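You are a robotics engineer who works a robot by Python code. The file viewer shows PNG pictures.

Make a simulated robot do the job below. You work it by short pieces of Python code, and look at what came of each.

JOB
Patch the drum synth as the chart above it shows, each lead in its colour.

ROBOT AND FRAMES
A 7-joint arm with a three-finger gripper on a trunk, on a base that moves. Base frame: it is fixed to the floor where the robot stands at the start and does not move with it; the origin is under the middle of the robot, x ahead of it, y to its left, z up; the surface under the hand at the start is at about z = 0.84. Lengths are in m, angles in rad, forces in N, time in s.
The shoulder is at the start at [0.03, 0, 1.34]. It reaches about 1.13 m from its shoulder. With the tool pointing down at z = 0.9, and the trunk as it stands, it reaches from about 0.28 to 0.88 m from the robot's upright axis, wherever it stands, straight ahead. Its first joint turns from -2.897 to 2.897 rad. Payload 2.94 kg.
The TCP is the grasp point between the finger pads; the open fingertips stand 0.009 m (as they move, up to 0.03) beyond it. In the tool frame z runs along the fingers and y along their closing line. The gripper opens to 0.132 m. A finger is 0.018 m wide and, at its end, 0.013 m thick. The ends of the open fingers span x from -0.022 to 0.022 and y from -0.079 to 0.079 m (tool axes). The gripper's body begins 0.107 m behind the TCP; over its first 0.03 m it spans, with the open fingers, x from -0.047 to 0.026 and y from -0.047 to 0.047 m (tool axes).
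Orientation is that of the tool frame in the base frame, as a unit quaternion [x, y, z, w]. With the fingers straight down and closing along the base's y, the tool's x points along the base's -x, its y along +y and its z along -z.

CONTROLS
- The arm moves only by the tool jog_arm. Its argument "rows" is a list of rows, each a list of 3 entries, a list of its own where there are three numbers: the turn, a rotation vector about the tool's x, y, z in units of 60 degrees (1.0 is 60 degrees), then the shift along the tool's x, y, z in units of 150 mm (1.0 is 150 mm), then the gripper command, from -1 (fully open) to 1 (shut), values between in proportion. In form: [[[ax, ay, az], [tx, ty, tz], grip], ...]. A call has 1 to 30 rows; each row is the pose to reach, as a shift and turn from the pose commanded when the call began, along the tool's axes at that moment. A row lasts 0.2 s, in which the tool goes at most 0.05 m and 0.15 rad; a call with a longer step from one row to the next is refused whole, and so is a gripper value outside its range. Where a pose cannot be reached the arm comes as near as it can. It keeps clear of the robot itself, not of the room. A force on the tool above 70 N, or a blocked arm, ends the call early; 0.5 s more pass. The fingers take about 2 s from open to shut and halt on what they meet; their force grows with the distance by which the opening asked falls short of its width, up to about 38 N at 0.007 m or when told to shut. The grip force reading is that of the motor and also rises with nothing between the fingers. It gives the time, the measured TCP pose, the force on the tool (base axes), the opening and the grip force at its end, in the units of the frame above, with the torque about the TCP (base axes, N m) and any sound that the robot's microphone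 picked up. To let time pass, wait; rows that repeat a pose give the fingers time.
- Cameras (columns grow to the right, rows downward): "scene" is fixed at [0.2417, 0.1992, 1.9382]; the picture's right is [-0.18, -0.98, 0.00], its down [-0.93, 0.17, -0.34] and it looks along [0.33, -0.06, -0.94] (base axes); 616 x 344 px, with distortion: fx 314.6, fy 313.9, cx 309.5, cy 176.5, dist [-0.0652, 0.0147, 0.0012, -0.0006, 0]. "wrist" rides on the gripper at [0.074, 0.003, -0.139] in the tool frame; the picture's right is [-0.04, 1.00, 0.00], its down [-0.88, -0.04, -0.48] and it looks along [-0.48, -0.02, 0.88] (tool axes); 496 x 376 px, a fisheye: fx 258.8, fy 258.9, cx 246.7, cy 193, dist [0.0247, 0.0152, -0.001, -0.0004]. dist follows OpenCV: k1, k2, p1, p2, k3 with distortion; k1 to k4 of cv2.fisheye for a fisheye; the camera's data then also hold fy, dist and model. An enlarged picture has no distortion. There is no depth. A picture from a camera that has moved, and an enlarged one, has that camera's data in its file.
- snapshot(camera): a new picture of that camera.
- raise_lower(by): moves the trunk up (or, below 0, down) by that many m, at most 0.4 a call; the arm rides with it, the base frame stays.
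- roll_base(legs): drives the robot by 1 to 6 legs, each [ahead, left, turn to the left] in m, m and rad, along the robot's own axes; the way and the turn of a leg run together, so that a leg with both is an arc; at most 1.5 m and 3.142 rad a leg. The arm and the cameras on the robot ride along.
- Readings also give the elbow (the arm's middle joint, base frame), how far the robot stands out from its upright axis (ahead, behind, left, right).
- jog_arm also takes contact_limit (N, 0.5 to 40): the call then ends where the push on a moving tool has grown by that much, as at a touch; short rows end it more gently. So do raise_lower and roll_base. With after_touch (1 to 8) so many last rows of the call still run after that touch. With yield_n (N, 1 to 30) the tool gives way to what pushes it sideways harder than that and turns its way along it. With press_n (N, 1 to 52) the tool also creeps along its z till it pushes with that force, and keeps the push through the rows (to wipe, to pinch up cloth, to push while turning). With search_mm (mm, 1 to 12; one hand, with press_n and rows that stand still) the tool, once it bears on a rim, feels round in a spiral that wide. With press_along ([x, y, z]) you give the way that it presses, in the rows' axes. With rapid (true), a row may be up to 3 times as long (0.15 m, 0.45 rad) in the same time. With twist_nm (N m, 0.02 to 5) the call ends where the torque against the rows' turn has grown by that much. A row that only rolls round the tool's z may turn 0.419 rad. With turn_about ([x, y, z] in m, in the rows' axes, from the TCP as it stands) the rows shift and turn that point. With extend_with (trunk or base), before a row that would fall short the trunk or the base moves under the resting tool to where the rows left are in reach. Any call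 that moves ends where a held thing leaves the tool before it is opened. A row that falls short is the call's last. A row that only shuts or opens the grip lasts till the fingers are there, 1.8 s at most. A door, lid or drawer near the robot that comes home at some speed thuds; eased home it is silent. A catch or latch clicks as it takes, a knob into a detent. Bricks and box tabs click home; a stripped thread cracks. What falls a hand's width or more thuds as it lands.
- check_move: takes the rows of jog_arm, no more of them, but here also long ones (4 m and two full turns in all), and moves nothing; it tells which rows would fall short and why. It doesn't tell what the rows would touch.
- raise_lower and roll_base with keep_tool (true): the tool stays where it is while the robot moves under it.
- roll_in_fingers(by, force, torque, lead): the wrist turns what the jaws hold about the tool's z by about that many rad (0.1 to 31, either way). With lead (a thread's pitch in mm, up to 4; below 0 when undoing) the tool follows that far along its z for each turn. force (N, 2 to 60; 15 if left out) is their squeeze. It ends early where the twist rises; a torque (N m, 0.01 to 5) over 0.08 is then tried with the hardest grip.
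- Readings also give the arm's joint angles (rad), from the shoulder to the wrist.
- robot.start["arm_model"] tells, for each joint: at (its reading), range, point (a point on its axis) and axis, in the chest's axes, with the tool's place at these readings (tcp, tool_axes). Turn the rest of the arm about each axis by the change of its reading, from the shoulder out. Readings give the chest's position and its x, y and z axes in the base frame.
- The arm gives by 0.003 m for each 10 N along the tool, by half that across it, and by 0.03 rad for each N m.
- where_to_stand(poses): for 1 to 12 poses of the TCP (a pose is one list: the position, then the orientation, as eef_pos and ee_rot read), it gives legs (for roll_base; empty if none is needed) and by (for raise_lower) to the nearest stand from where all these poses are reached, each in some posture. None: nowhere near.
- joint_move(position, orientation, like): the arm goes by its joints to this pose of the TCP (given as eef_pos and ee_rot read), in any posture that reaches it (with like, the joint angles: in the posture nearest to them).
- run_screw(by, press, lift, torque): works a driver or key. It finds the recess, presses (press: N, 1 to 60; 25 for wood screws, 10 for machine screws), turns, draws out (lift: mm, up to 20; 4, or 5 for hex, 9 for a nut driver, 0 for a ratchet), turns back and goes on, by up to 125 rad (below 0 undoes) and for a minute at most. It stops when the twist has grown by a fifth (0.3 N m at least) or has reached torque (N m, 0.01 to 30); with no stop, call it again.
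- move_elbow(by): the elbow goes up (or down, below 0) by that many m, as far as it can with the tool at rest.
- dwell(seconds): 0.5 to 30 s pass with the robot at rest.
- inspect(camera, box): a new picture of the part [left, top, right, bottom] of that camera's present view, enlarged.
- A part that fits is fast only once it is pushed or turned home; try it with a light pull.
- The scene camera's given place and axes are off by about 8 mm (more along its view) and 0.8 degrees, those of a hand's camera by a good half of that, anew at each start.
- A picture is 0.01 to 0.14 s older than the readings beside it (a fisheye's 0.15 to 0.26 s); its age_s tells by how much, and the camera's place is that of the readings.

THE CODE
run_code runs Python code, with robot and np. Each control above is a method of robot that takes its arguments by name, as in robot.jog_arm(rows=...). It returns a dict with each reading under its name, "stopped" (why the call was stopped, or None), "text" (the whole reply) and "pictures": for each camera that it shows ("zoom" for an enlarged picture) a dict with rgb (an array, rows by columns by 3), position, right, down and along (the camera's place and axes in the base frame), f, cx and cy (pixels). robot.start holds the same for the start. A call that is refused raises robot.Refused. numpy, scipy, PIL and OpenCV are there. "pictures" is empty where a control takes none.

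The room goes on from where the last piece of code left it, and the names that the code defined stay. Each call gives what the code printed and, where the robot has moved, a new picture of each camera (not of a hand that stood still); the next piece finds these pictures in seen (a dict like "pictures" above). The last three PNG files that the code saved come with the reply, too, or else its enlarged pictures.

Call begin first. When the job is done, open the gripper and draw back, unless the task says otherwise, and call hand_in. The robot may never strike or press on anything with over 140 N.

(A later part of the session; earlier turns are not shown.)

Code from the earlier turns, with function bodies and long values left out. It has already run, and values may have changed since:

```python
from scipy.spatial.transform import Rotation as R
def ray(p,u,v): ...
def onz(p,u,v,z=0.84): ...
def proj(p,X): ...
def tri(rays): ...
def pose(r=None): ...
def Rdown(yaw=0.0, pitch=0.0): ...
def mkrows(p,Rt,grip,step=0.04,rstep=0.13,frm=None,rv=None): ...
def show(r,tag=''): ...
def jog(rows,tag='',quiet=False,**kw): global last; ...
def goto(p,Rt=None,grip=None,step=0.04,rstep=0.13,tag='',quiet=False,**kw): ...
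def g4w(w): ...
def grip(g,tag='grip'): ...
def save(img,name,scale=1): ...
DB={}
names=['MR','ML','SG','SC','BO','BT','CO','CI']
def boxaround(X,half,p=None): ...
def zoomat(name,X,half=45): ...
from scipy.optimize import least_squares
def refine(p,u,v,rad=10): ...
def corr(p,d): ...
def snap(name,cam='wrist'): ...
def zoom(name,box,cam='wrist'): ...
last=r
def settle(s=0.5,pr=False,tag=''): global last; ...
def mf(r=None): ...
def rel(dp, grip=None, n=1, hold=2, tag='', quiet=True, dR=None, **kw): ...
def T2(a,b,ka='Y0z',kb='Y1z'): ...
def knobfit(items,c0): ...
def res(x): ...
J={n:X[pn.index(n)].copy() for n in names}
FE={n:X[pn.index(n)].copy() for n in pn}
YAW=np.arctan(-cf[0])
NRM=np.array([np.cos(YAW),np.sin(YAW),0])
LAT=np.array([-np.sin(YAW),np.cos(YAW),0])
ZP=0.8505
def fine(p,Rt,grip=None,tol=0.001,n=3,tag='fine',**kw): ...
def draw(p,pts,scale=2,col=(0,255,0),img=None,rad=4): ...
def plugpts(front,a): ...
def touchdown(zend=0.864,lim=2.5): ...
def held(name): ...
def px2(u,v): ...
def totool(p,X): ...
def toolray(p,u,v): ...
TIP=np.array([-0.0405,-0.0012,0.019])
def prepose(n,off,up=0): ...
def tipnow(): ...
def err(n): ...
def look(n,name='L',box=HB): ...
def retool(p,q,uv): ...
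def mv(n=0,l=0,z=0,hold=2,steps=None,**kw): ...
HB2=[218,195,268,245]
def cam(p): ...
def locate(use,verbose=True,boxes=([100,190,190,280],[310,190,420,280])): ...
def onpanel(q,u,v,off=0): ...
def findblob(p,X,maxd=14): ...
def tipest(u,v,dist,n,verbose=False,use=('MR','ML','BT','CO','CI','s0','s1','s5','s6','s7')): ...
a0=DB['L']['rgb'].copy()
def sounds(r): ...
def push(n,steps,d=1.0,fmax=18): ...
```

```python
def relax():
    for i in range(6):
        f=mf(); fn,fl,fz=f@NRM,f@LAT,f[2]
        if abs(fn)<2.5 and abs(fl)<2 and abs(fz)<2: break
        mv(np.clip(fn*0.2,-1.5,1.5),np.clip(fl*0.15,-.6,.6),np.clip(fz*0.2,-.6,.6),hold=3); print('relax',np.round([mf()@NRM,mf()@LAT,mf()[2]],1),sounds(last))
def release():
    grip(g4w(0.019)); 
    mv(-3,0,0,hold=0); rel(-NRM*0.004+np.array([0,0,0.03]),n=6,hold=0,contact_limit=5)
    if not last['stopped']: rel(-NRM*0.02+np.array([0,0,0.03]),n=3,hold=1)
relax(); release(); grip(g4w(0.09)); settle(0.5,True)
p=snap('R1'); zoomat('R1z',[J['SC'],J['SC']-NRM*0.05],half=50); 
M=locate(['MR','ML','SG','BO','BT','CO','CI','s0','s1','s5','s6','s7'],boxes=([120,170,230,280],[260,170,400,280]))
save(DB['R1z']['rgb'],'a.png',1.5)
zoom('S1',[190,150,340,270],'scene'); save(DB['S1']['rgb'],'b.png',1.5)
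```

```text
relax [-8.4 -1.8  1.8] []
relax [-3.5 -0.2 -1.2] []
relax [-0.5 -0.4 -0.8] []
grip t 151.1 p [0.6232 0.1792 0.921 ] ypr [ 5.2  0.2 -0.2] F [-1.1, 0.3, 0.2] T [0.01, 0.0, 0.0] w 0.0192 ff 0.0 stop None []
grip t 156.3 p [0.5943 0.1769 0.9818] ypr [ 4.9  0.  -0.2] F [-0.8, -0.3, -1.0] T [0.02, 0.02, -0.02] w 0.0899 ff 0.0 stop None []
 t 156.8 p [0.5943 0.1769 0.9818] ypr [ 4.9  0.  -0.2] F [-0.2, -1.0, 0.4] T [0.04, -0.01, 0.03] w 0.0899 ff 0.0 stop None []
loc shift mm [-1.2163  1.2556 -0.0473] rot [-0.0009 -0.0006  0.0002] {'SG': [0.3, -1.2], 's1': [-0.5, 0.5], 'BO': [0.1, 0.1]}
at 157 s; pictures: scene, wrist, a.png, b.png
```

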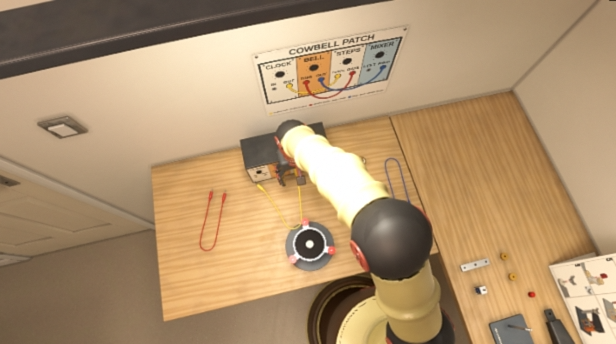

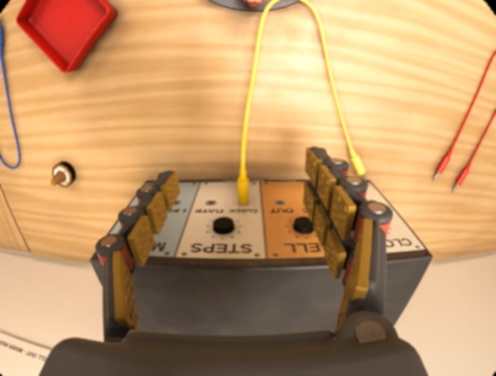

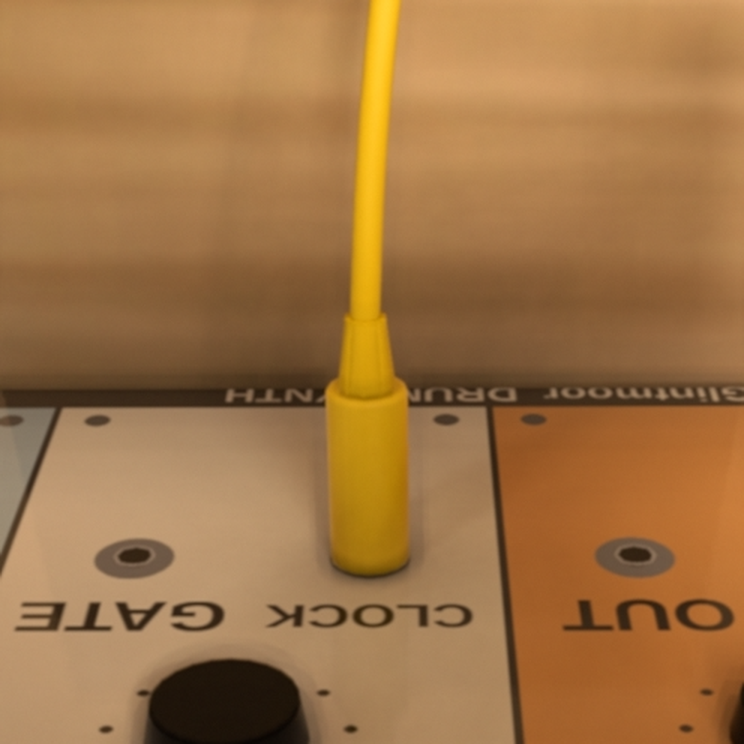

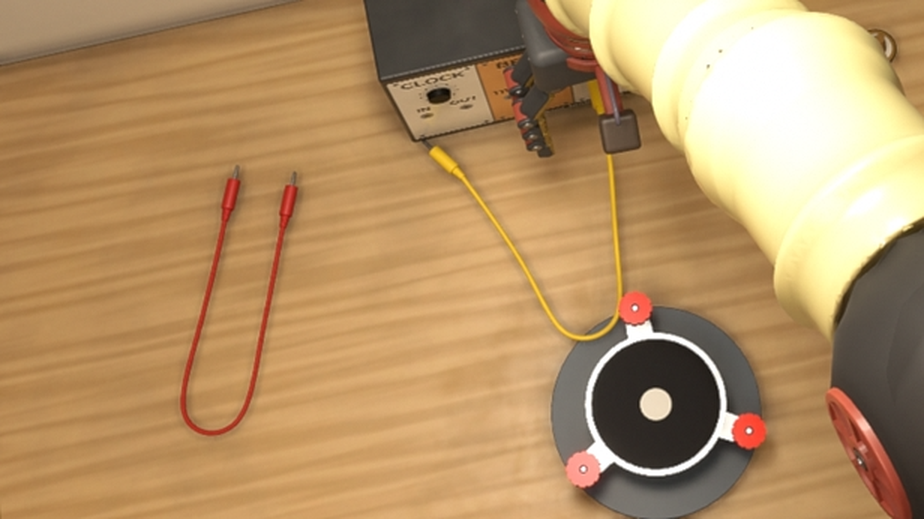

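```python
goto([0.575,0.31,0.96],Rdown(np.radians(20)),grip=g4w(0.09),quiet=True); settle(0.8,True)
p=snap('R2'); zoomat('R2z',[[0.64,0.335,0.85],[0.60,0.31,0.85]],half=40); save(DB['R2z']['rgb'],'a.png',2)
def onpanel1(q,u,v,off=0):
    o_,d_=ray(q,u,v); t=((J['SC']-NRM*off-o_)@NRM)/(d_@NRM); return o_+d_*t
print('top edge',onpanel1(DB['R1'],246,266),onpanel1(DB['R1'],246,258), 'left top corner',onpanel1(DB['R1'],431,252))
im=draw(DB['R2'],[[0.6437-0.001,0.3198+0.019,z] for z in (0.845,0.9,0.97,0.98,0.99,1.0)],scale=2); save(im,'b.png')
```

```text
t 159.6 p [0.5756 0.3119 0.96  ] ypr [19.9  0.1  0. ] F [0.2, 0.1, 0.8] T [-0.04, 0.03, 0.03] w 0.0899 ff 0.1 stop None []
top edge [0.6508 0.1818 0.9906] [0.6508 0.1818 0.9821] left top corner [0.6426 0.3389 0.9874]
at 160 s; pictures: scene, wrist, a.png, b.png
```

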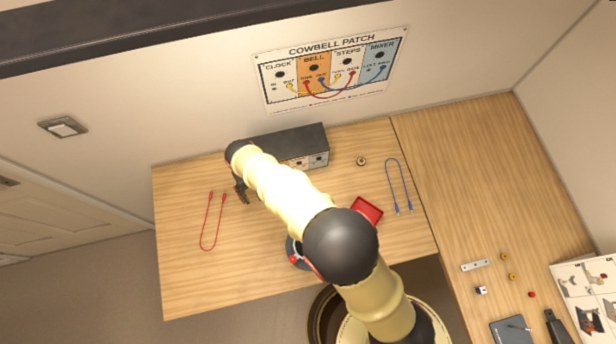

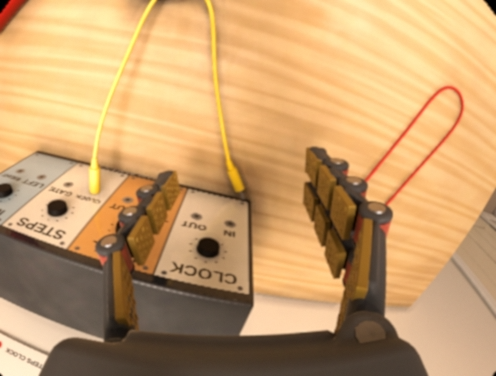

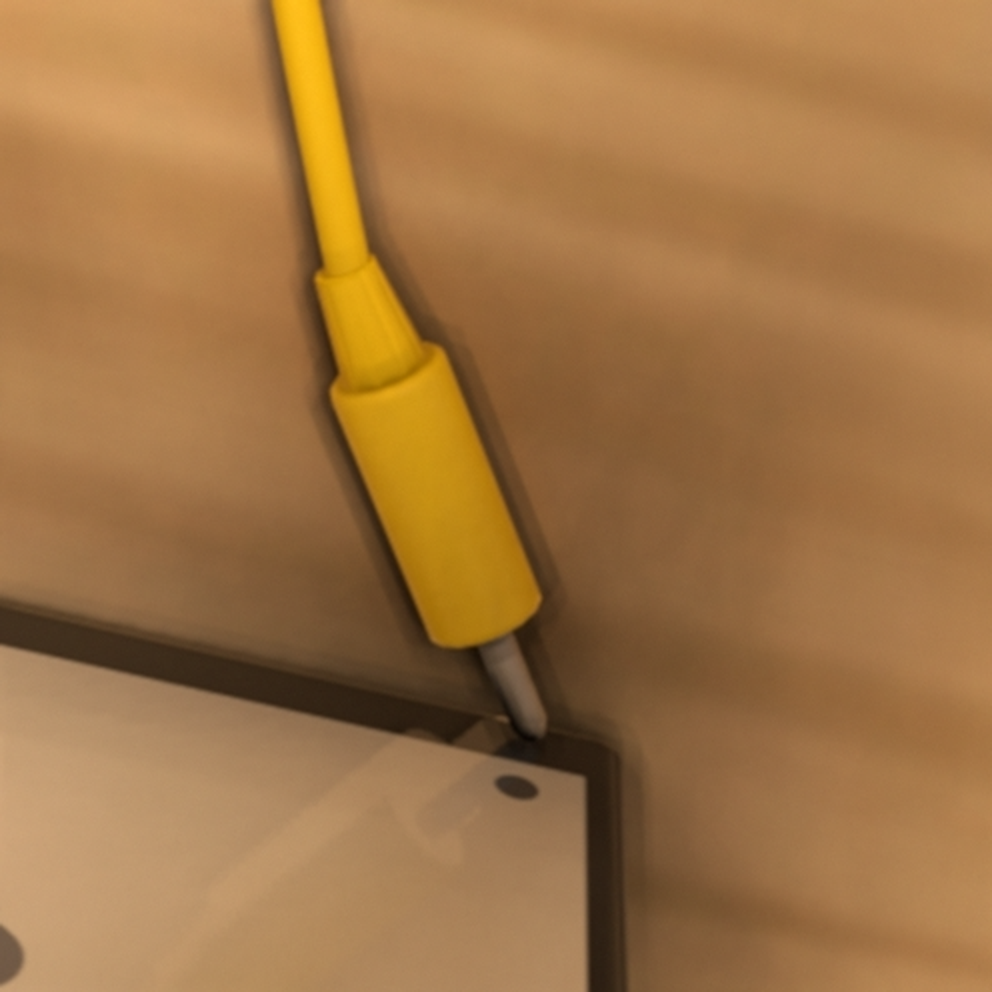

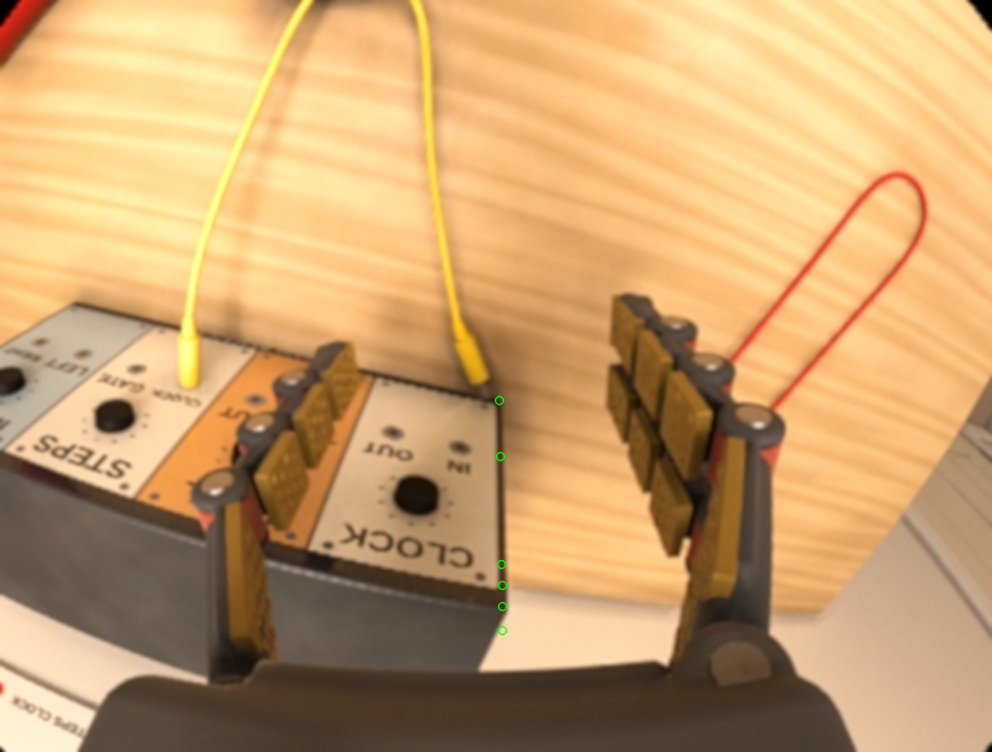

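```python
for uv in [(537,736),(487,620),(388,368),(345,265),(322,150),(297,0)]: print(onz(DB['R2z'],*px2(*uv),0.8495))
cab=np.array([onz(DB['R2'],*px2(*uv),0.849) for uv in [(452,300),(441,240),(433,180),(429,120),(427,60),(418,5)]]); print(cab)
```

```text
[0.6416 0.3324 0.8495]
[0.6314 0.3245 0.8495]
[0.6103 0.3091 0.8495]
[0.6022 0.3029 0.8495]
[0.5928 0.2983 0.8495]
[0.581  0.2929 0.8495]
[[0.5915 0.2969 0.849 ]
 [0.5627 0.283  0.849 ]
 [0.5349 0.271  0.849 ]
 [0.5075 0.2611 0.849 ]
 [0.48   0.252  0.849 ]
 [0.4554 0.2402 0.849 ]]
at 160 s; pictures: none, as the robot has not moved
```

```python
Rt=Rdown(np.radians(25))
goto([0.566,0.2845,0.93],Rt,grip=g4w(0.028),quiet=True); settle(0.6)
fine(np.array([0.566,0.2845,0.885]),Rt,tol=0.002,n=2,step=0.01)
touchdown(); rel([0,0,0.0007],hold=1)
grip(g4w(0.012)); grip(g4w(0.001)); settle(0.5,True)
held('P2'); save(DB['P2']['rgb'],'a.png',1.5)
```

```text
fine t 164.9 p [0.5665 0.2852 0.8845] ypr [25.  -0.6  0.1] F [0.2, 0.8, -0.2] T [0.02, -0.01, 0.01] w 0.0285 ff 0.1 stop None []
 t 168.0 p [0.5656 0.2846 0.8691] ypr [25.  -0.6  0.1] F [-0.1, -0.4, 0.5] T [0.03, 0.01, 0.02] w 0.0285 ff 0.0 stop stopped in row 7: the force on the tool changed by as much as was asked; the commanded pose now lies on the row's line, as far along as the tool got []
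grip t 169.4 p [0.5654 0.2848 0.8692] ypr [25.  -0.5  0.1] F [-0.2, -0.6, -0.2] T [-0.01, -0.02, 0.0] w 0.0124 ff 0.0 stop None []
grip t 170.8 p [0.5652 0.2849 0.8694] ypr [24.8 -0.4  0. ] F [0.6, -0.4, -0.1] T [0.03, 0.01, 0.01] w 0.0001 ff 34.6 stop None []
 t 171.3 p [0.5652 0.2849 0.8694] ypr [24.8 -0.4  0. ] F [-0.2, -0.1, -0.3] T [-0.03, 0.01, -0.01] w 0.0001 ff 34.5 stop None []
at 171 s; pictures: scene, wrist, a.png
```

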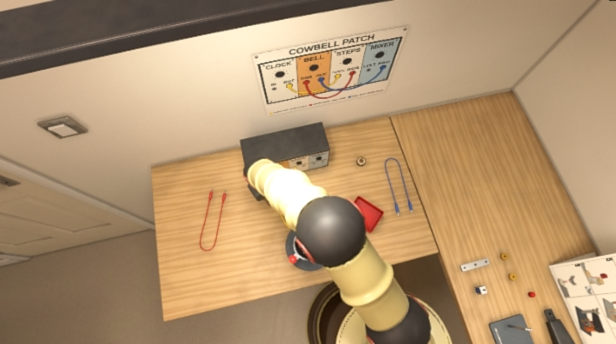

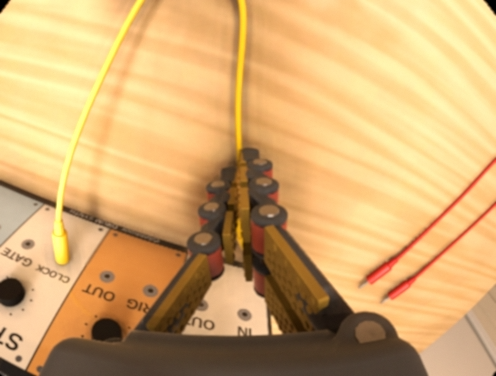

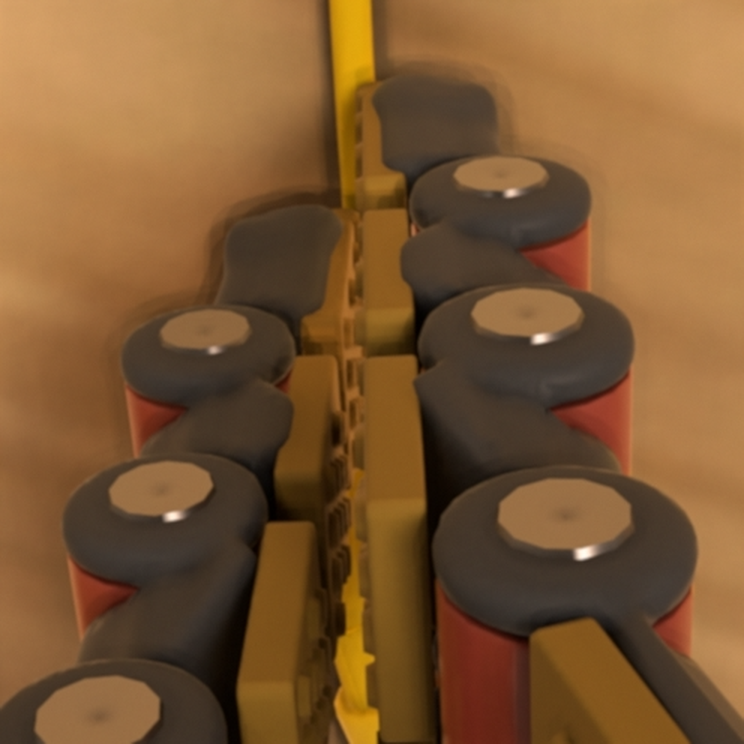

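```python
rel([-0.015,0.012,0.003],n=5); settle(0.5,True)
held('P2'); save(DB['P2']['rgb'],'a.png',1.5)
zoom('S1',[190,150,340,270],'scene'); save(DB['S1']['rgb'],'b.png',1.5)
```

```text
t 173.6 p [0.5505 0.2967 0.8731] ypr [24.8 -0.4  0. ] F [-0.1, -0.8, -0.3] T [0.0, -0.01, -0.01] w 0.0001 ff 33.8 stop None []
at 174 s; pictures: scene, wrist, a.png, b.png
```

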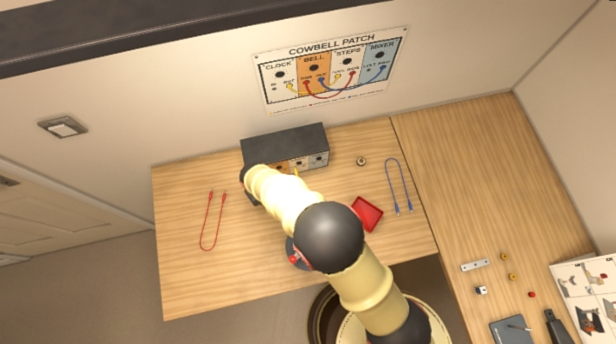

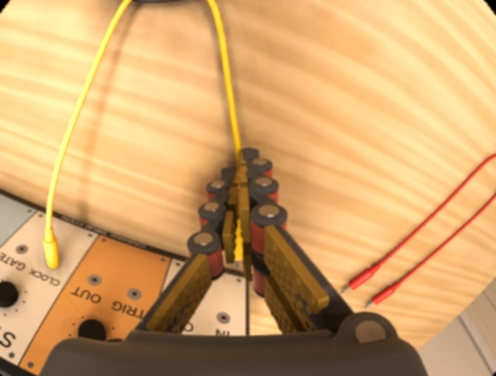

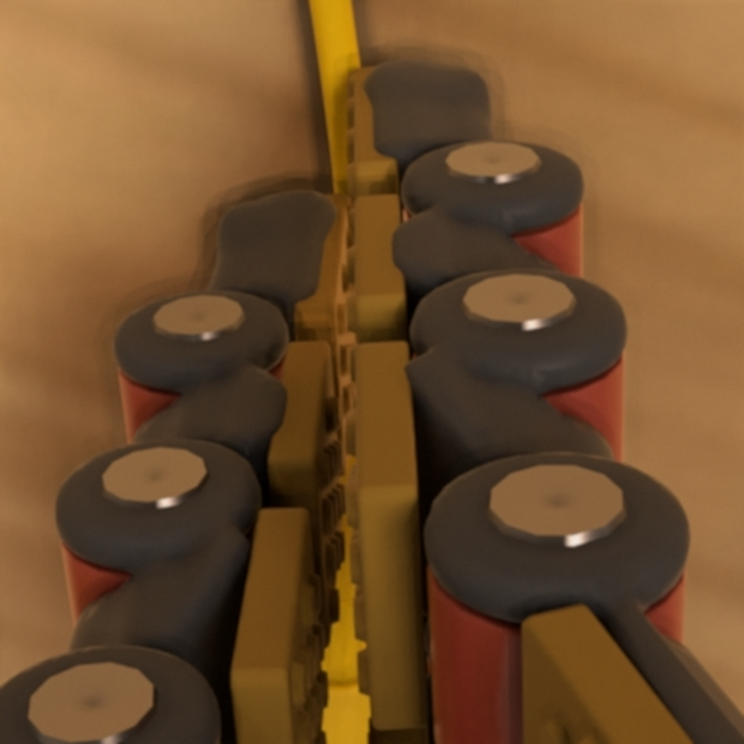

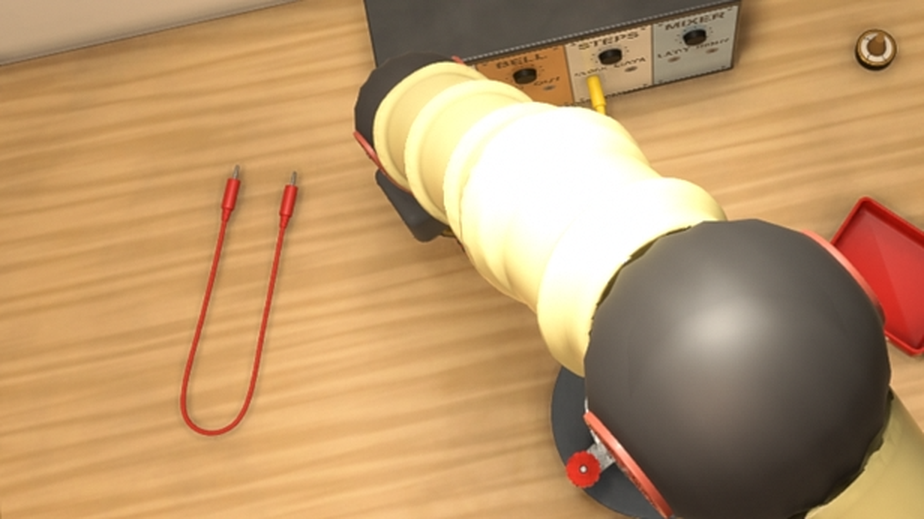

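```python
goto([0.522,0.335,0.875],Rdown(np.radians(25)),step=0.008); settle(2.0)
rel([0,0,-0.003],n=2,hold=1)
grip(g4w(0.030))
a=np.array([np.cos(np.radians(25)),np.sin(np.radians(25)),0])
rel(a*0.012+np.array([0,0,0.014]),n=2,hold=0); rel(a*0.025,n=2,hold=2); show(last)
p=zoom('P0',[180,130,300,250]); save(p['rgb'],'a.png',2)
```

```text
t 175.6 p [0.522  0.3356 0.8734] ypr [25.5  0.1  0.1] F [-0.2, 0.1, 0.2] T [0.02, 0.0, -0.01] w 0.0001 ff 34.1 stop None []
grip t 179.5 p [0.5221 0.3338 0.8735] ypr [25.4 -0.  -0.4] F [-1.5, -1.0, 3.2] T [-0.04, 0.01, -0.02] w 0.03 ff 0.2 stop None []
 t 181.3 p [0.5555 0.3492 0.8868] ypr [25.5 -0.1 -0.2] F [0.0, -0.8, -0.3] T [0.01, 0.03, -0.02] w 0.03 ff 0.0 stop None []
at 181 s; pictures: scene, wrist, a.png
```

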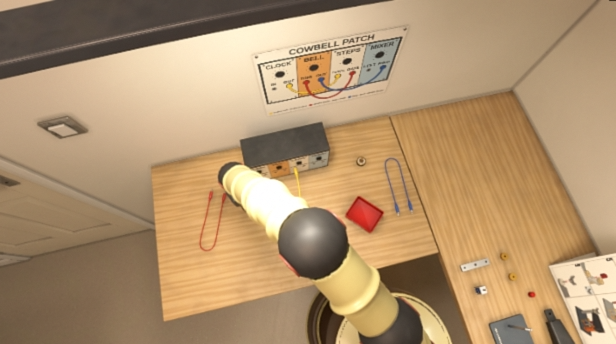

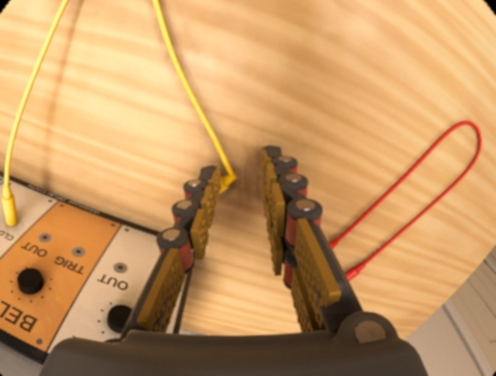

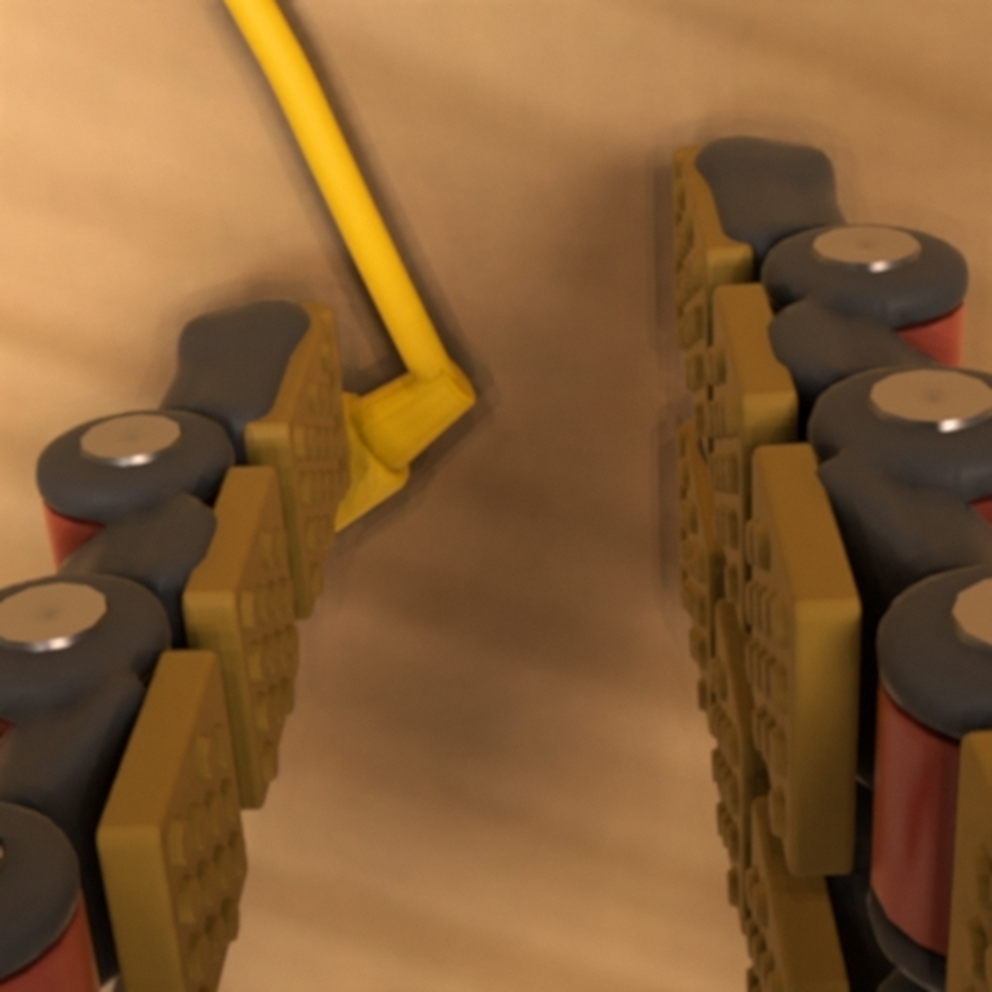

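```python
s_=onz(p,*px2(457,382),ZP); r_=onz(p,*px2(378,437),ZP); a=(r_-s_)/np.linalg.norm(r_-s_); yawp=np.arctan2(a[1],a[0]); print(s_,r_,np.degrees(yawp))
front=s_+a*0.0357
rel([0,0,0.012],hold=0)
goto(np.r_[(front-a*0.0295)[:2],0.89],Rdown(yawp),quiet=True); settle(0.6,True)
PB=[195,150,295,250]
p=zoom('P0',PB); save(draw(p,plugpts(front,a)),'a.png')
```

```text
[0.5627 0.3458 0.8505] [0.5711 0.3409 0.8505] -29.961821166629534
 t 184.5 p [0.5697 0.3434 0.8916] ypr [-30.3   0.4   0. ] F [0.1, 0.1, 0.2] T [0.01, 0.0, 0.01] w 0.03 ff 0.0 stop None []
at 184 s; pictures: scene, wrist, a.png
```

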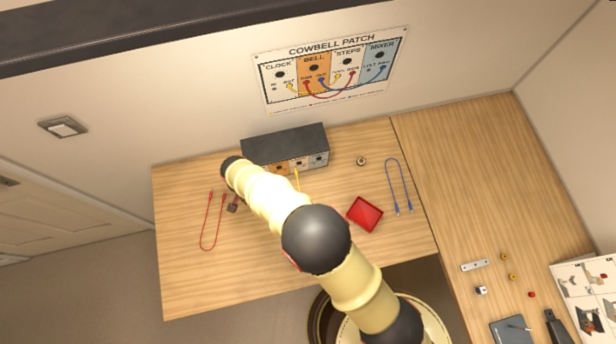

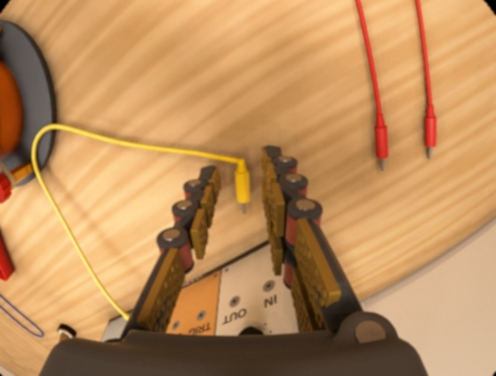

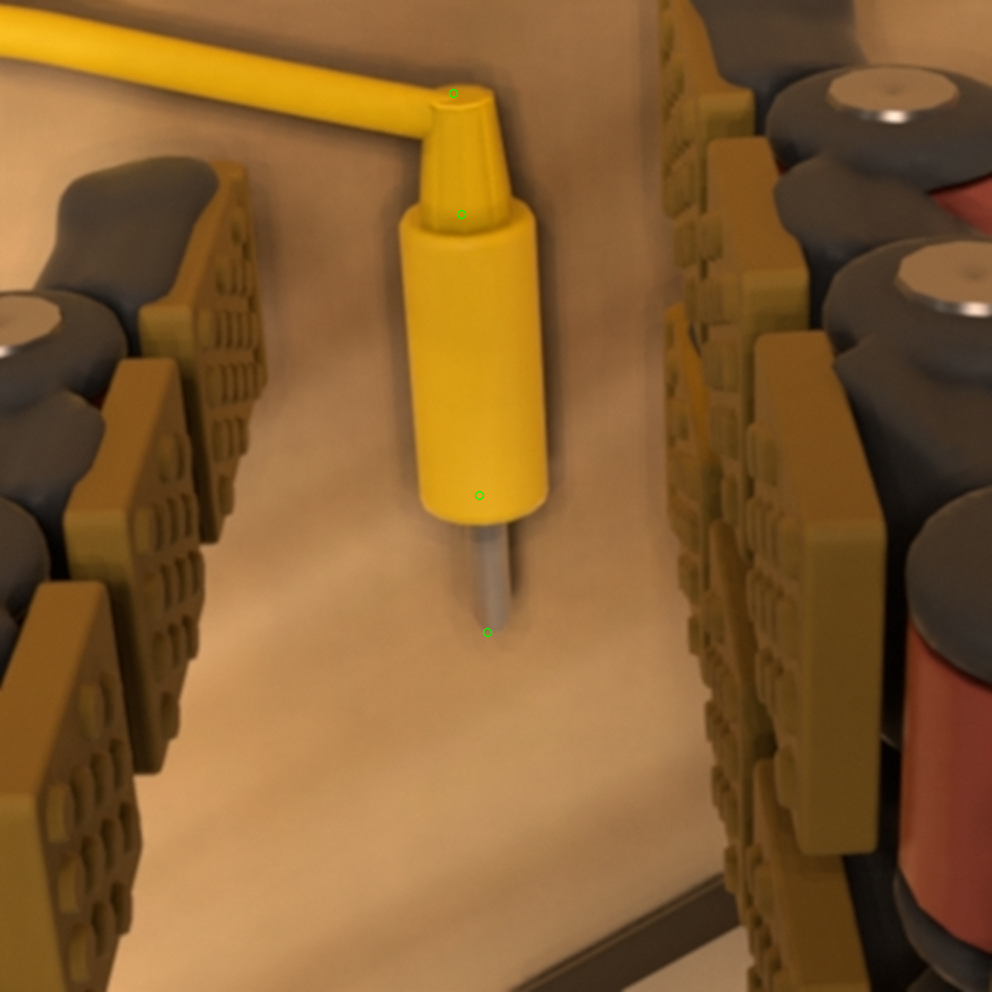

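```python
s_=onz(p,*px2(461,97),ZP); t_=onz(p,*px2(492,627),ZP); a=(t_-s_)/np.linalg.norm(t_-s_); yawp=np.arctan2(a[1],a[0]); print(s_,t_,np.linalg.norm(t_-s_),np.degrees(yawp))
front=onz(p,*px2(484,492),ZP)
tg=front-a*0.019
p0=pose()[0]; rel(np.r_[(tg-p0)[:2],-0.006],grip=g4w(0.024),n=2,hold=3); show(last)
touchdown(); rel([0,0,0.0007],hold=1)
grip(g4w(0.015)); grip(g4w(0.006)); settle(0.5,True)
p=zoom('P1',PB); save(p['rgb'],'a.png',1.5)
```

```text
[0.5632 0.3461 0.8505] [0.6051 0.3218 0.8505] 0.048443237442481225 -30.110896385049678
 t 186.1 p [0.5759 0.3377 0.8855] ypr [-30.3   0.3   0.1] F [-1.0, -0.8, -1.2] T [0.02, -0.02, -0.02] w 0.024 ff 0.2 stop None []
 t 189.1 p [0.577  0.3388 0.8689] ypr [-30.3   0.1   0.1] F [0.3, 0.7, 0.8] T [0.02, 0.01, -0.03] w 0.024 ff 0.2 stop stopped in row 8: the force on the tool changed by as much as was asked; the commanded pose now lies on the row's line, as far along as the tool got []
grip t 190.5 p [0.5778 0.3381 0.8696] ypr [-30.3   0.2  -0.1] F [0.2, 0.1, -0.4] T [-0.04, 0.0, 0.01] w 0.0153 ff 0.0 stop None []
grip t 191.9 p [0.578  0.3375 0.8697] ypr [-30.4   0.5   0.1] F [0.9, 0.2, -0.6] T [-0.03, 0.0, 0.02] w 0.0107 ff 20.5 stop None []
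 t 192.4 p [0.5777 0.3368 0.8699] ypr [-30.4   0.5   0.1] F [0.8, 0.2, -0.3] T [0.01, -0.01, 0.04] w 0.0107 ff 20.9 stop None []
at 192 s; pictures: scene, wrist, a.png
```

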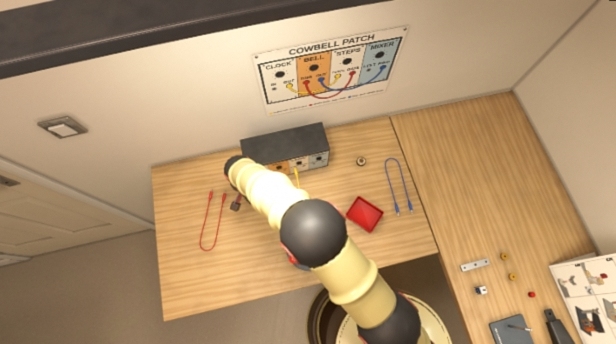

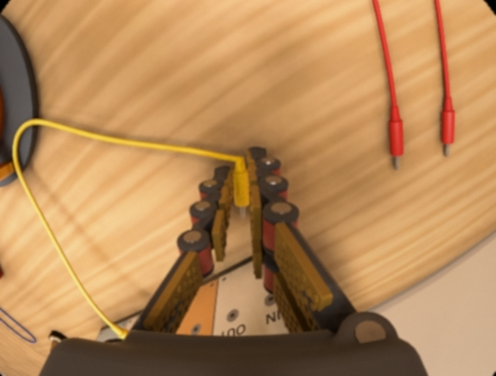

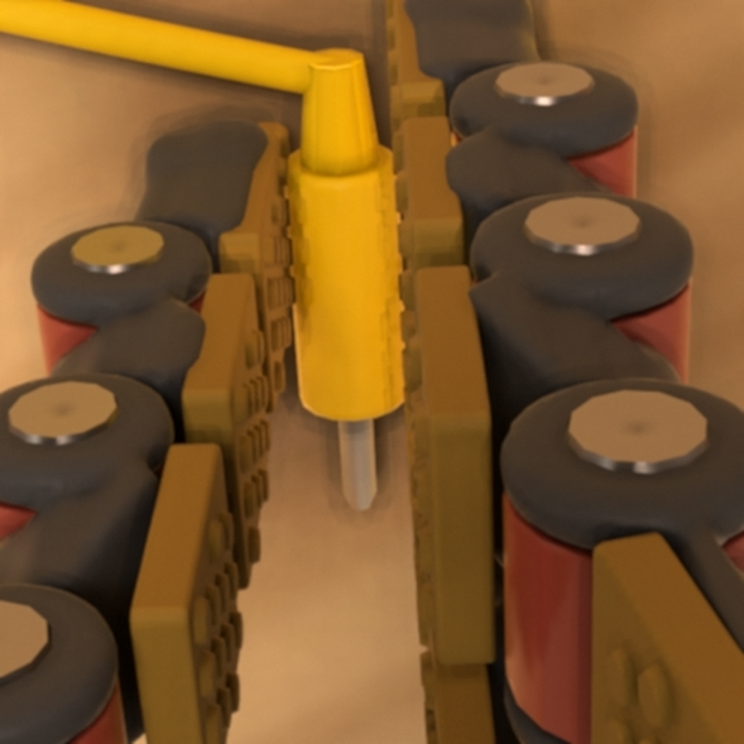

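```python
rel([-0.012,0.008,0.008],n=3,hold=0)
Rt=Rdown(np.radians(35))
goto([0.562,0.355,0.878],Rt,rstep=0.08,quiet=True); settle(0.6)
touchdown(zend=0.8685,lim=2); settle(0.5,True)
grip(g4w(0.024)); 
a=np.array([np.cos(np.radians(35)),np.sin(np.radians(35)),0])
rel([0,0,0.004],hold=0)
rel(-a*0.0125,n=2,dR=-np.radians(2)*np.array([-a[1],a[0],0]),hold=3); settle(0.5,True)
p=zoom('P1',PB); save(p['rgb'],'a.png',2)
```

```text
t 200.2 p [0.5634 0.3557 0.8687] ypr [34.8 -0.  -0.4] F [0.2, -0.7, 0.6] T [-0.01, 0.01, -0.05] w 0.0107 ff 20.5 stop stopped in row 5: the force on the tool changed by as much as was asked; the commanded pose now lies on the row's line, as far along as the tool got []
 t 200.8 p [0.5634 0.3558 0.8687] ypr [34.9  0.1 -0.3] F [0.8, 0.3, 1.7] T [-0.05, -0.01, 0.0] w 0.0107 ff 20.8 stop None []
grip t 201.8 p [0.5633 0.3559 0.8688] ypr [35.3  0.2 -0.4] F [-0.5, 1.3, 0.1] T [0.04, -0.01, -0.01] w 0.0242 ff 0.0 stop None []
 t 203.8 p [0.5541 0.3484 0.8719] ypr [35.4 -1.9 -0.1] F [0.3, 0.1, -0.4] T [0.0, 0.02, 0.0] w 0.0242 ff 0.2 stop None []
at 204 s; pictures: scene, wrist, a.png
```

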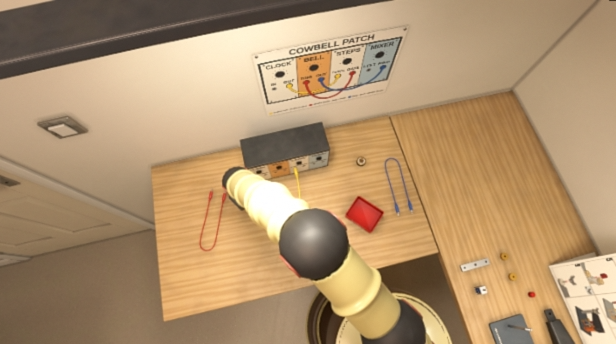

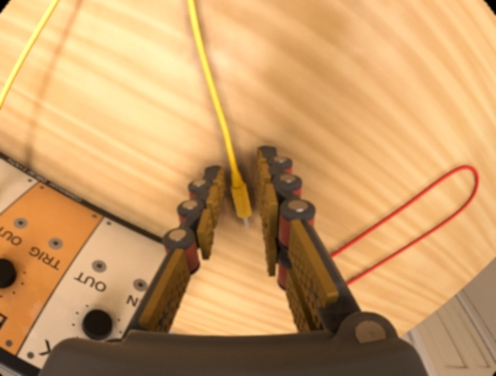

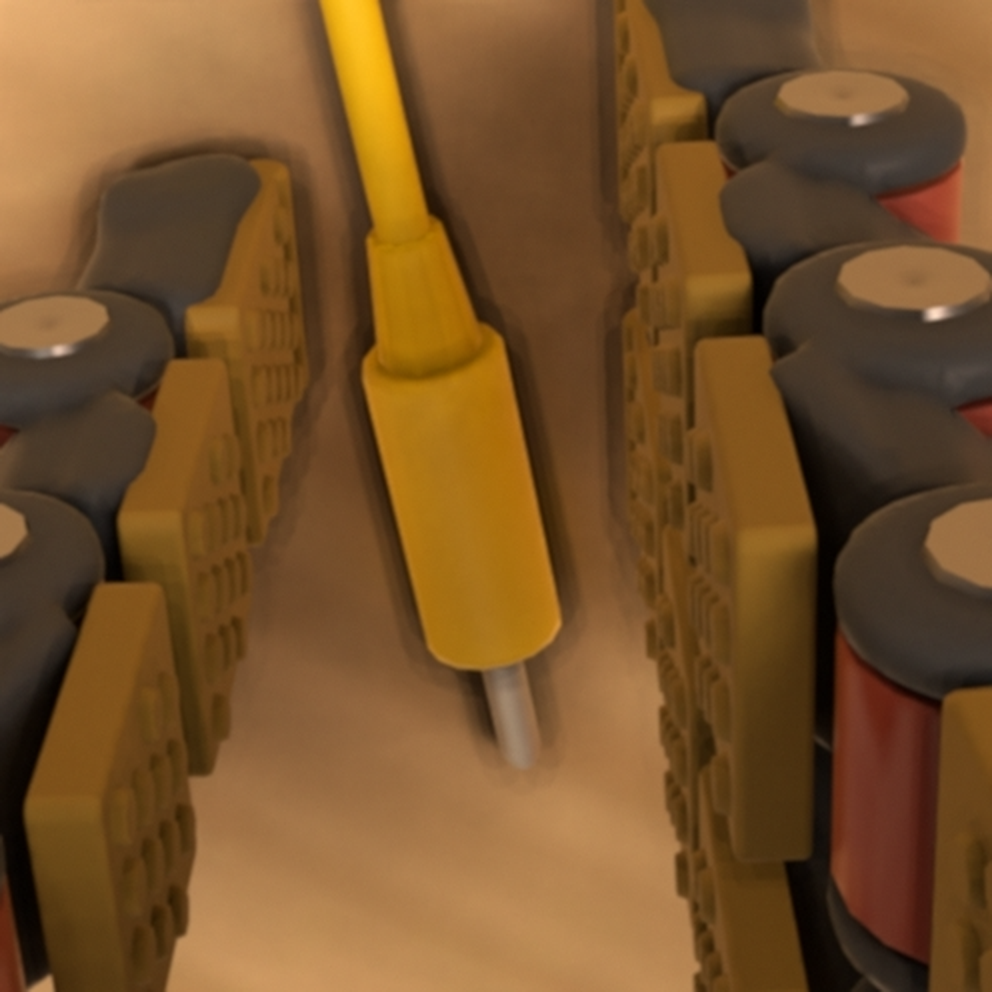

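```python
ZP=0.8477
CM=np.array([0.0755,0.0070,-0.1429]); CR=R.from_rotvec([-0.3796,-0.3964,1.576])
def tray(p,u,v):
    u,v=px2(u,v); d_=CR.apply([(u-p['cx'])/p['f'],(v-p['cy'])/p['f'],1.]); return d_/np.linalg.norm(d_)
def onbench(p,u,v,z=None):
    # offset from the TCP in base axes, of a point on the bench-level plane
    z=ZP if z is None else z
    p0,R0=p['tcp']; zt=(p0[2]+(p['position']-R0.apply(CM))[2])/2
    o_=R0.apply(CM); d_=R0.apply(tray(p,u,v)); return o_+d_*((z-zt-o_[2])/d_[2])
def align(p,sleeve,front,tip,back=0.0295,dz=0.0,grip=None):
    s_,f_,t_=[onbench(p,*x) for x in (sleeve,front,tip)]
    a=(t_-s_)/np.linalg.norm(t_-s_); R0=p['tcp'][1]; xh=-R0.apply([1,0,0])
    dyaw=np.arctan2(np.cross(xh,a)[2],xh@a)
    # grip point: the barrel front lies `back` ahead of the tool axis at fingertip level
    zoff=R0.apply([0,0,0.0217]); d=f_-a*back-zoff; d[2]=dz
    print('len',np.linalg.norm(t_-s_).round(4),np.linalg.norm(f_-s_).round(4),'dyaw',np.degrees(dyaw).round(1),'shift',(d*1000).round(1))
    n=int(max(1,np.ceil(abs(dyaw)/0.08),np.ceil(np.linalg.norm(d)/0.005)))
    rel(d,n=n,dR=np.array([0,0,dyaw]),hold=3,grip=grip)
align(p,(404,229),(492,632),(520,764))
touchdown(); rel([0,0,0.0005],hold=1)
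p=zoom('P1',PB)
grip(g4w(0.015)); grip(1.0); settle(0.5,True)
p=zoom('P2',PB); save(np.hstack([DB['P1']['rgb'],p['rgb']]),'a.png',2)
```

```text
len 0.0496 0.0362 dyaw 7.5 shift [ 5.3 -0.1  0. ]
 t 206.6 p [0.5583 0.3471 0.8713] ypr [42.8 -1.9 -0.5] F [0.1, -0.7, 0.8] T [0.03, 0.0, 0.02] w 0.0242 ff 0.1 stop stopped in row 6: the force on the tool changed by as much as was asked; the commanded pose now lies on the row's line, as far along as the tool got []
grip t 208.0 p [0.5605 0.3482 0.87  ] ypr [42.8 -1.8 -0.5] F [0.4, 0.3, -0.7] T [-0.03, 0.03, 0.03] w 0.0147 ff 0.1 stop None []
grip t 209.4 p [0.5604 0.3483 0.8701] ypr [42.8 -1.8 -0.3] F [-0.3, -0.9, 0.7] T [0.02, 0.01, -0.02] w 0.0108 ff 38.0 stop None []
 t 209.9 p [0.5604 0.3483 0.8701] ypr [42.8 -1.8 -0.3] F [0.2, -0.2, 0.6] T [-0.02, 0.02, -0.01] w 0.0108 ff 37.3 stop None []
at 210 s; pictures: scene, wrist, a.png
```

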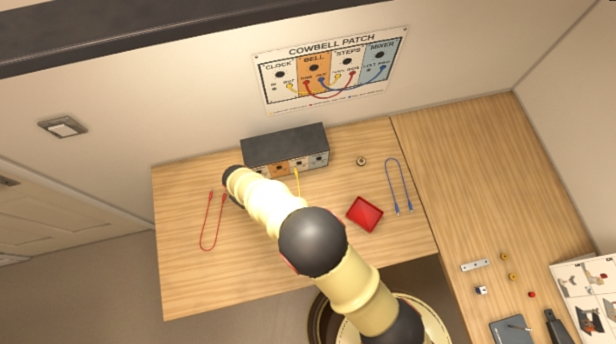

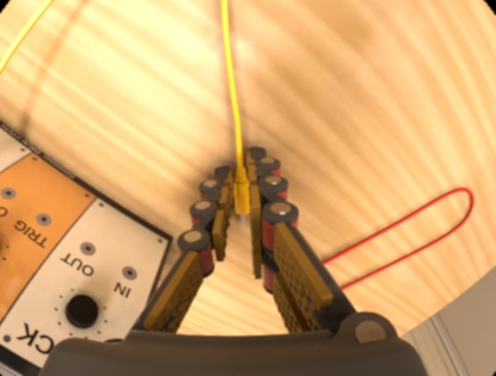

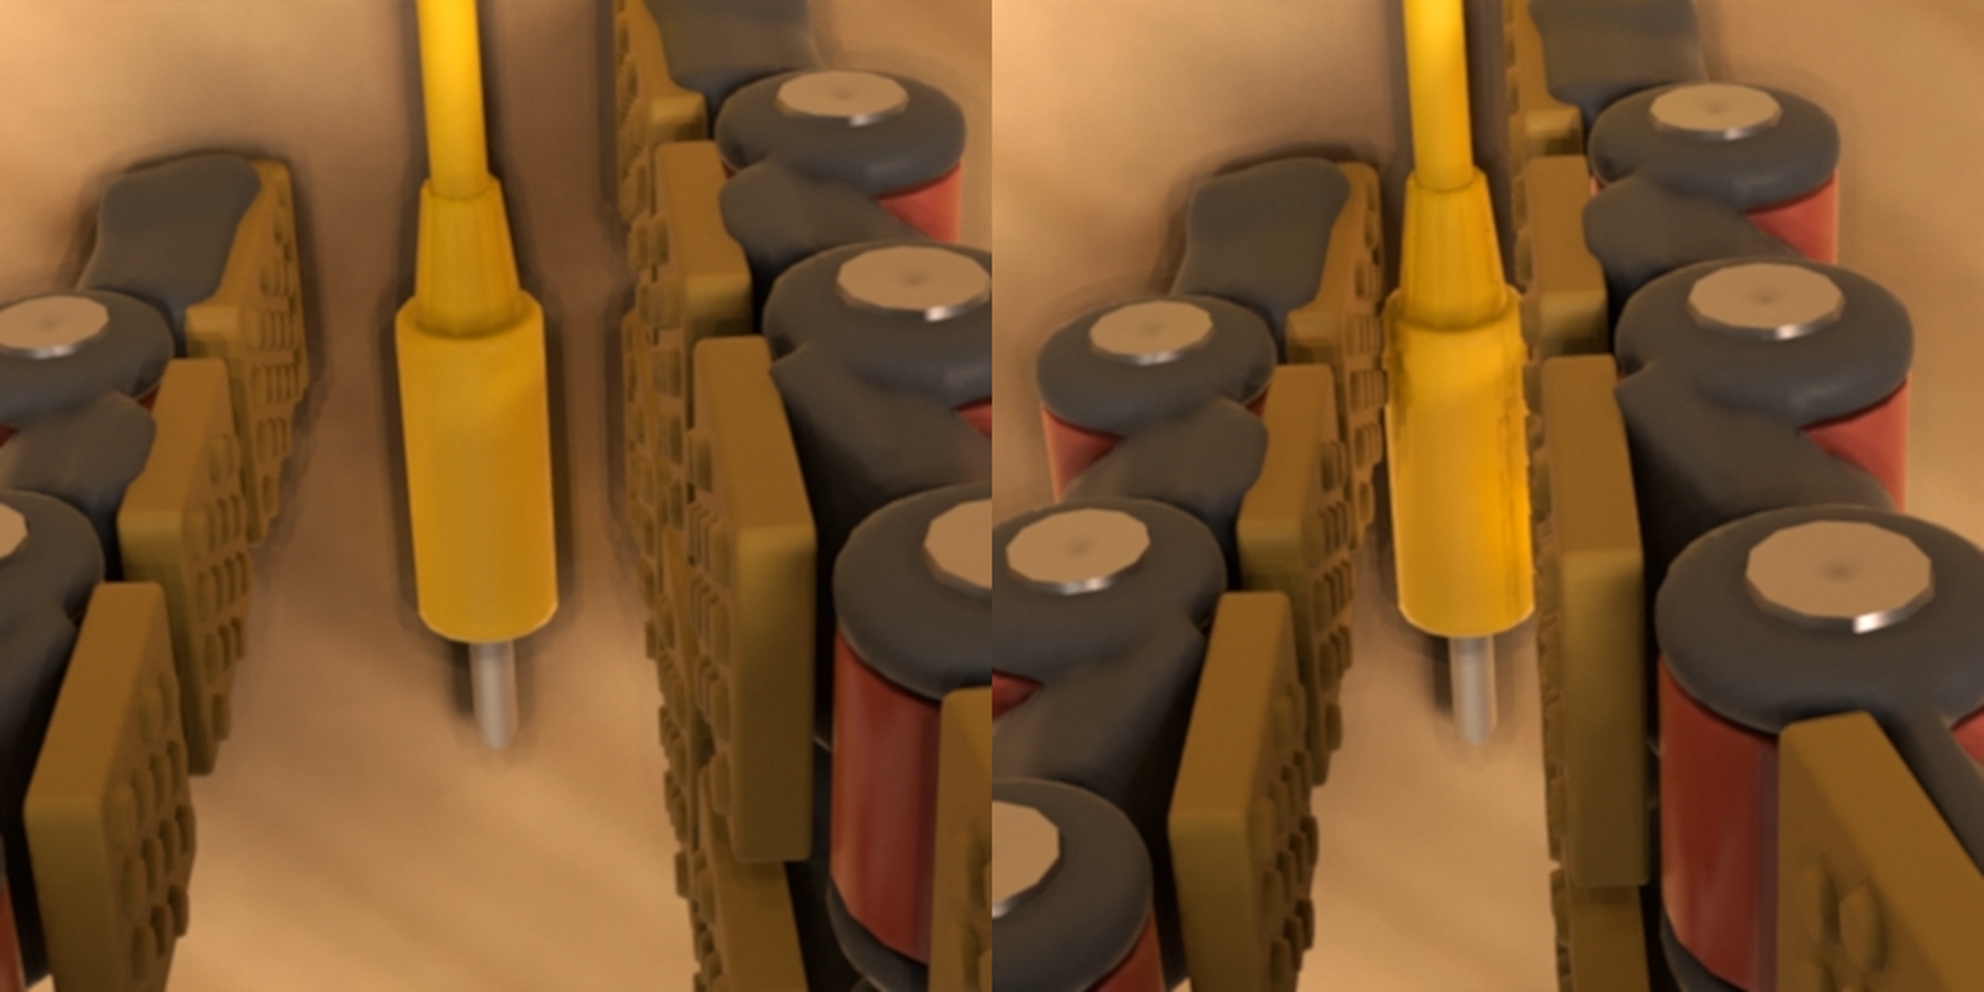

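```python
def inhand(p,sleeve,front,tip):
    global TIP,AX,RT,FRONT
    R0=p['tcp'][1]
    s_,f_,t_=[R0.inv().apply(onbench(p,*x)) for x in (sleeve,front,tip)]
    TIP=t_; FRONT=f_; AX=(t_-s_)/np.linalg.norm(t_-s_)
    aw=R0.apply(AX); RT=R.from_euler('z',YAW-np.arctan2(aw[1],aw[0]))*R0
    print('sleeve',s_,'front',f_,'tip',t_,'AX',AX,'len',np.linalg.norm(t_-s_))
def prepose(n,off,up=0): return J[n]-NRM*off+np.array([0,0,up])-RT.apply(TIP),RT
FE['k']=np.zeros(3)
TAKEN={'SC'}
def visible(p,X):
    uv=proj(p['full'],X)[0]; u,v=uv
    if v>315 or v<20 or u<15 or u>480: return False
    if v>140:
        lo=212-(v-165)*0.45; hi=272+(v-150)*0.45
        if lo-6<u<hi+6 and not(234<u<250 and v>222): return False
    return True
def locate2(n,verbose=True):
    full=snap('_full'); obs=[]
    cand=[m for m in names if m not in TAKEN]+['s%d'%i for i in range(8)]
    cand=[m for m in cand if visible({'full':full},FE[m])]
    U={m:proj(full,FE[m])[0] for m in cand}
    groups=[[m for m in cand if U[m][0]<232],[m for m in cand if 232<=U[m][0]<=252],[m for m in cand if U[m][0]>252]]
    gs=[]
    for g in groups:
        g=sorted(g,key=lambda m:abs(U[m][0]-242)); g=[m for m in g if abs(U[m][0]-U[g[0]][0])<85]
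        if g: gs.append(g)
    for i,g in enumerate(gs):
        uv=np.array([U[m] for m in g]); c=(uv.max(0)+uv.min(0))/2; h=max(42,(uv.max(0)-uv.min(0)).max()/2+10)
        c=np.clip(c,[h,h],[496-h,376-h])
        p=zoom('_loc%d'%i,[c[0]-h,c[1]-h,c[0]+h,c[1]+h])
        for m in g:
            b=findblob(p,FE[m],16)
            if b is not None: obs.append((p,m,b))
    p0=full
    def mod(p,x):
        q=dict(p); q['position']=p0['position']+x[:3]; Rm=R.from_rotvec(x[3:]).as_matrix()
        for k in('right','down','along'): q[k]=Rm@p0[k]
        return q
    def f(x): return np.r_[np.concatenate([(proj(mod(p,x),FE[m])[0]-uv)/0.4 for p,m,uv in obs]),x[:3]/0.0015,x[3:]/0.002]
    while True:
        s=least_squares(f,np.zeros(6),x_scale=0.001,loss='soft_l1')
        e=np.linalg.norm(s.fun[:-6].reshape(-1,2),axis=1)*0.4
        if e.max()>1.6 and len(obs)>3: 
            if verbose: print('drop',obs[e.argmax()][1],e.max().round(1))
            obs.pop(e.argmax())
        else: break
    q=mod(full,s.x); Rc=R.from_matrix(cam(q)[1]); Rt=Rc*CR.inv(); t=q['position']+Rt.apply(TIP-CM); e3=t-J[n]; aw=Rt.apply(AX)
    E=np.array([e3@NRM,e3@LAT,e3[2]])*1000
    if verbose: print('loc',(s.x[:3]*1000).round(1),{m:float(x.round(1)) for (_,m,_),x in zip(obs,e)})
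    print('TIP n,l,z',E.round(2),'axis yaw,pitch err',np.degrees([aw@LAT,aw[2]]).round(1))
    p=mod(zoom('L',HB2),s.x); tp=t-NRM*(e3@NRM)
    im=draw(p,[J[n]],col=(0,255,0),rad=6); im=draw(p,[t],col=(255,0,255),img=im); im=draw(p,[tp],col=(0,255,255),img=im); save(im,'L.png')
    return E
inhand(DB['P2'],(454,178),(475,598),(483,739))
rel([-0.005,0,0.03],n=5,hold=0)
p,Rt=prepose('CO',0.035,0.01); goto(p,Rt,step=0.015,rstep=0.06); settle(0.6)
p,Rt=prepose('CO',0.008); goto(p,Rt,step=0.005); settle(0.8,True)
E=locate2('CO')
```

```text
sleeve [ 0.0072 -0.0001  0.0221] front [-0.0287 -0.0004  0.0232] tip [-0.0425 -0.0004  0.0236] AX [-0.9995 -0.0056  0.032 ] len 0.049706405414860926
 t 214.0 p [0.5678 0.2817 0.9319] ypr [ 3.2 -1.8  0.1] F [0.0, -0.3, 0.7] T [0.01, 0.0, 0.01] w 0.0108 ff 37.5 stop None []
 t 216.2 p [0.5937 0.2833 0.9203] ypr [ 2.9 -1.8 -0.5] F [0.1, -0.1, 0.3] T [0.0, 0.0, 0.01] w 0.0108 ff 37.7 stop None []
 t 217.0 p [0.5937 0.2836 0.9204] ypr [ 2.9 -1.8 -0.5] F [0.0, -1.4, 0.3] T [-0.02, 0.0, 0.01] w 0.0108 ff 37.4 stop None []
loc [-0.3 -0.3 -1.6] {'s4': 0.2, 'BO': 0.1, 's3': 0.1, 's2': 0.3, 's1': 0.1}
TIP n,l,z [-9.16 -1.04 -1.16] axis yaw,pitch err [-0.4 -0. ]
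at 217 s; pictures: scene, wrist, L.png
```

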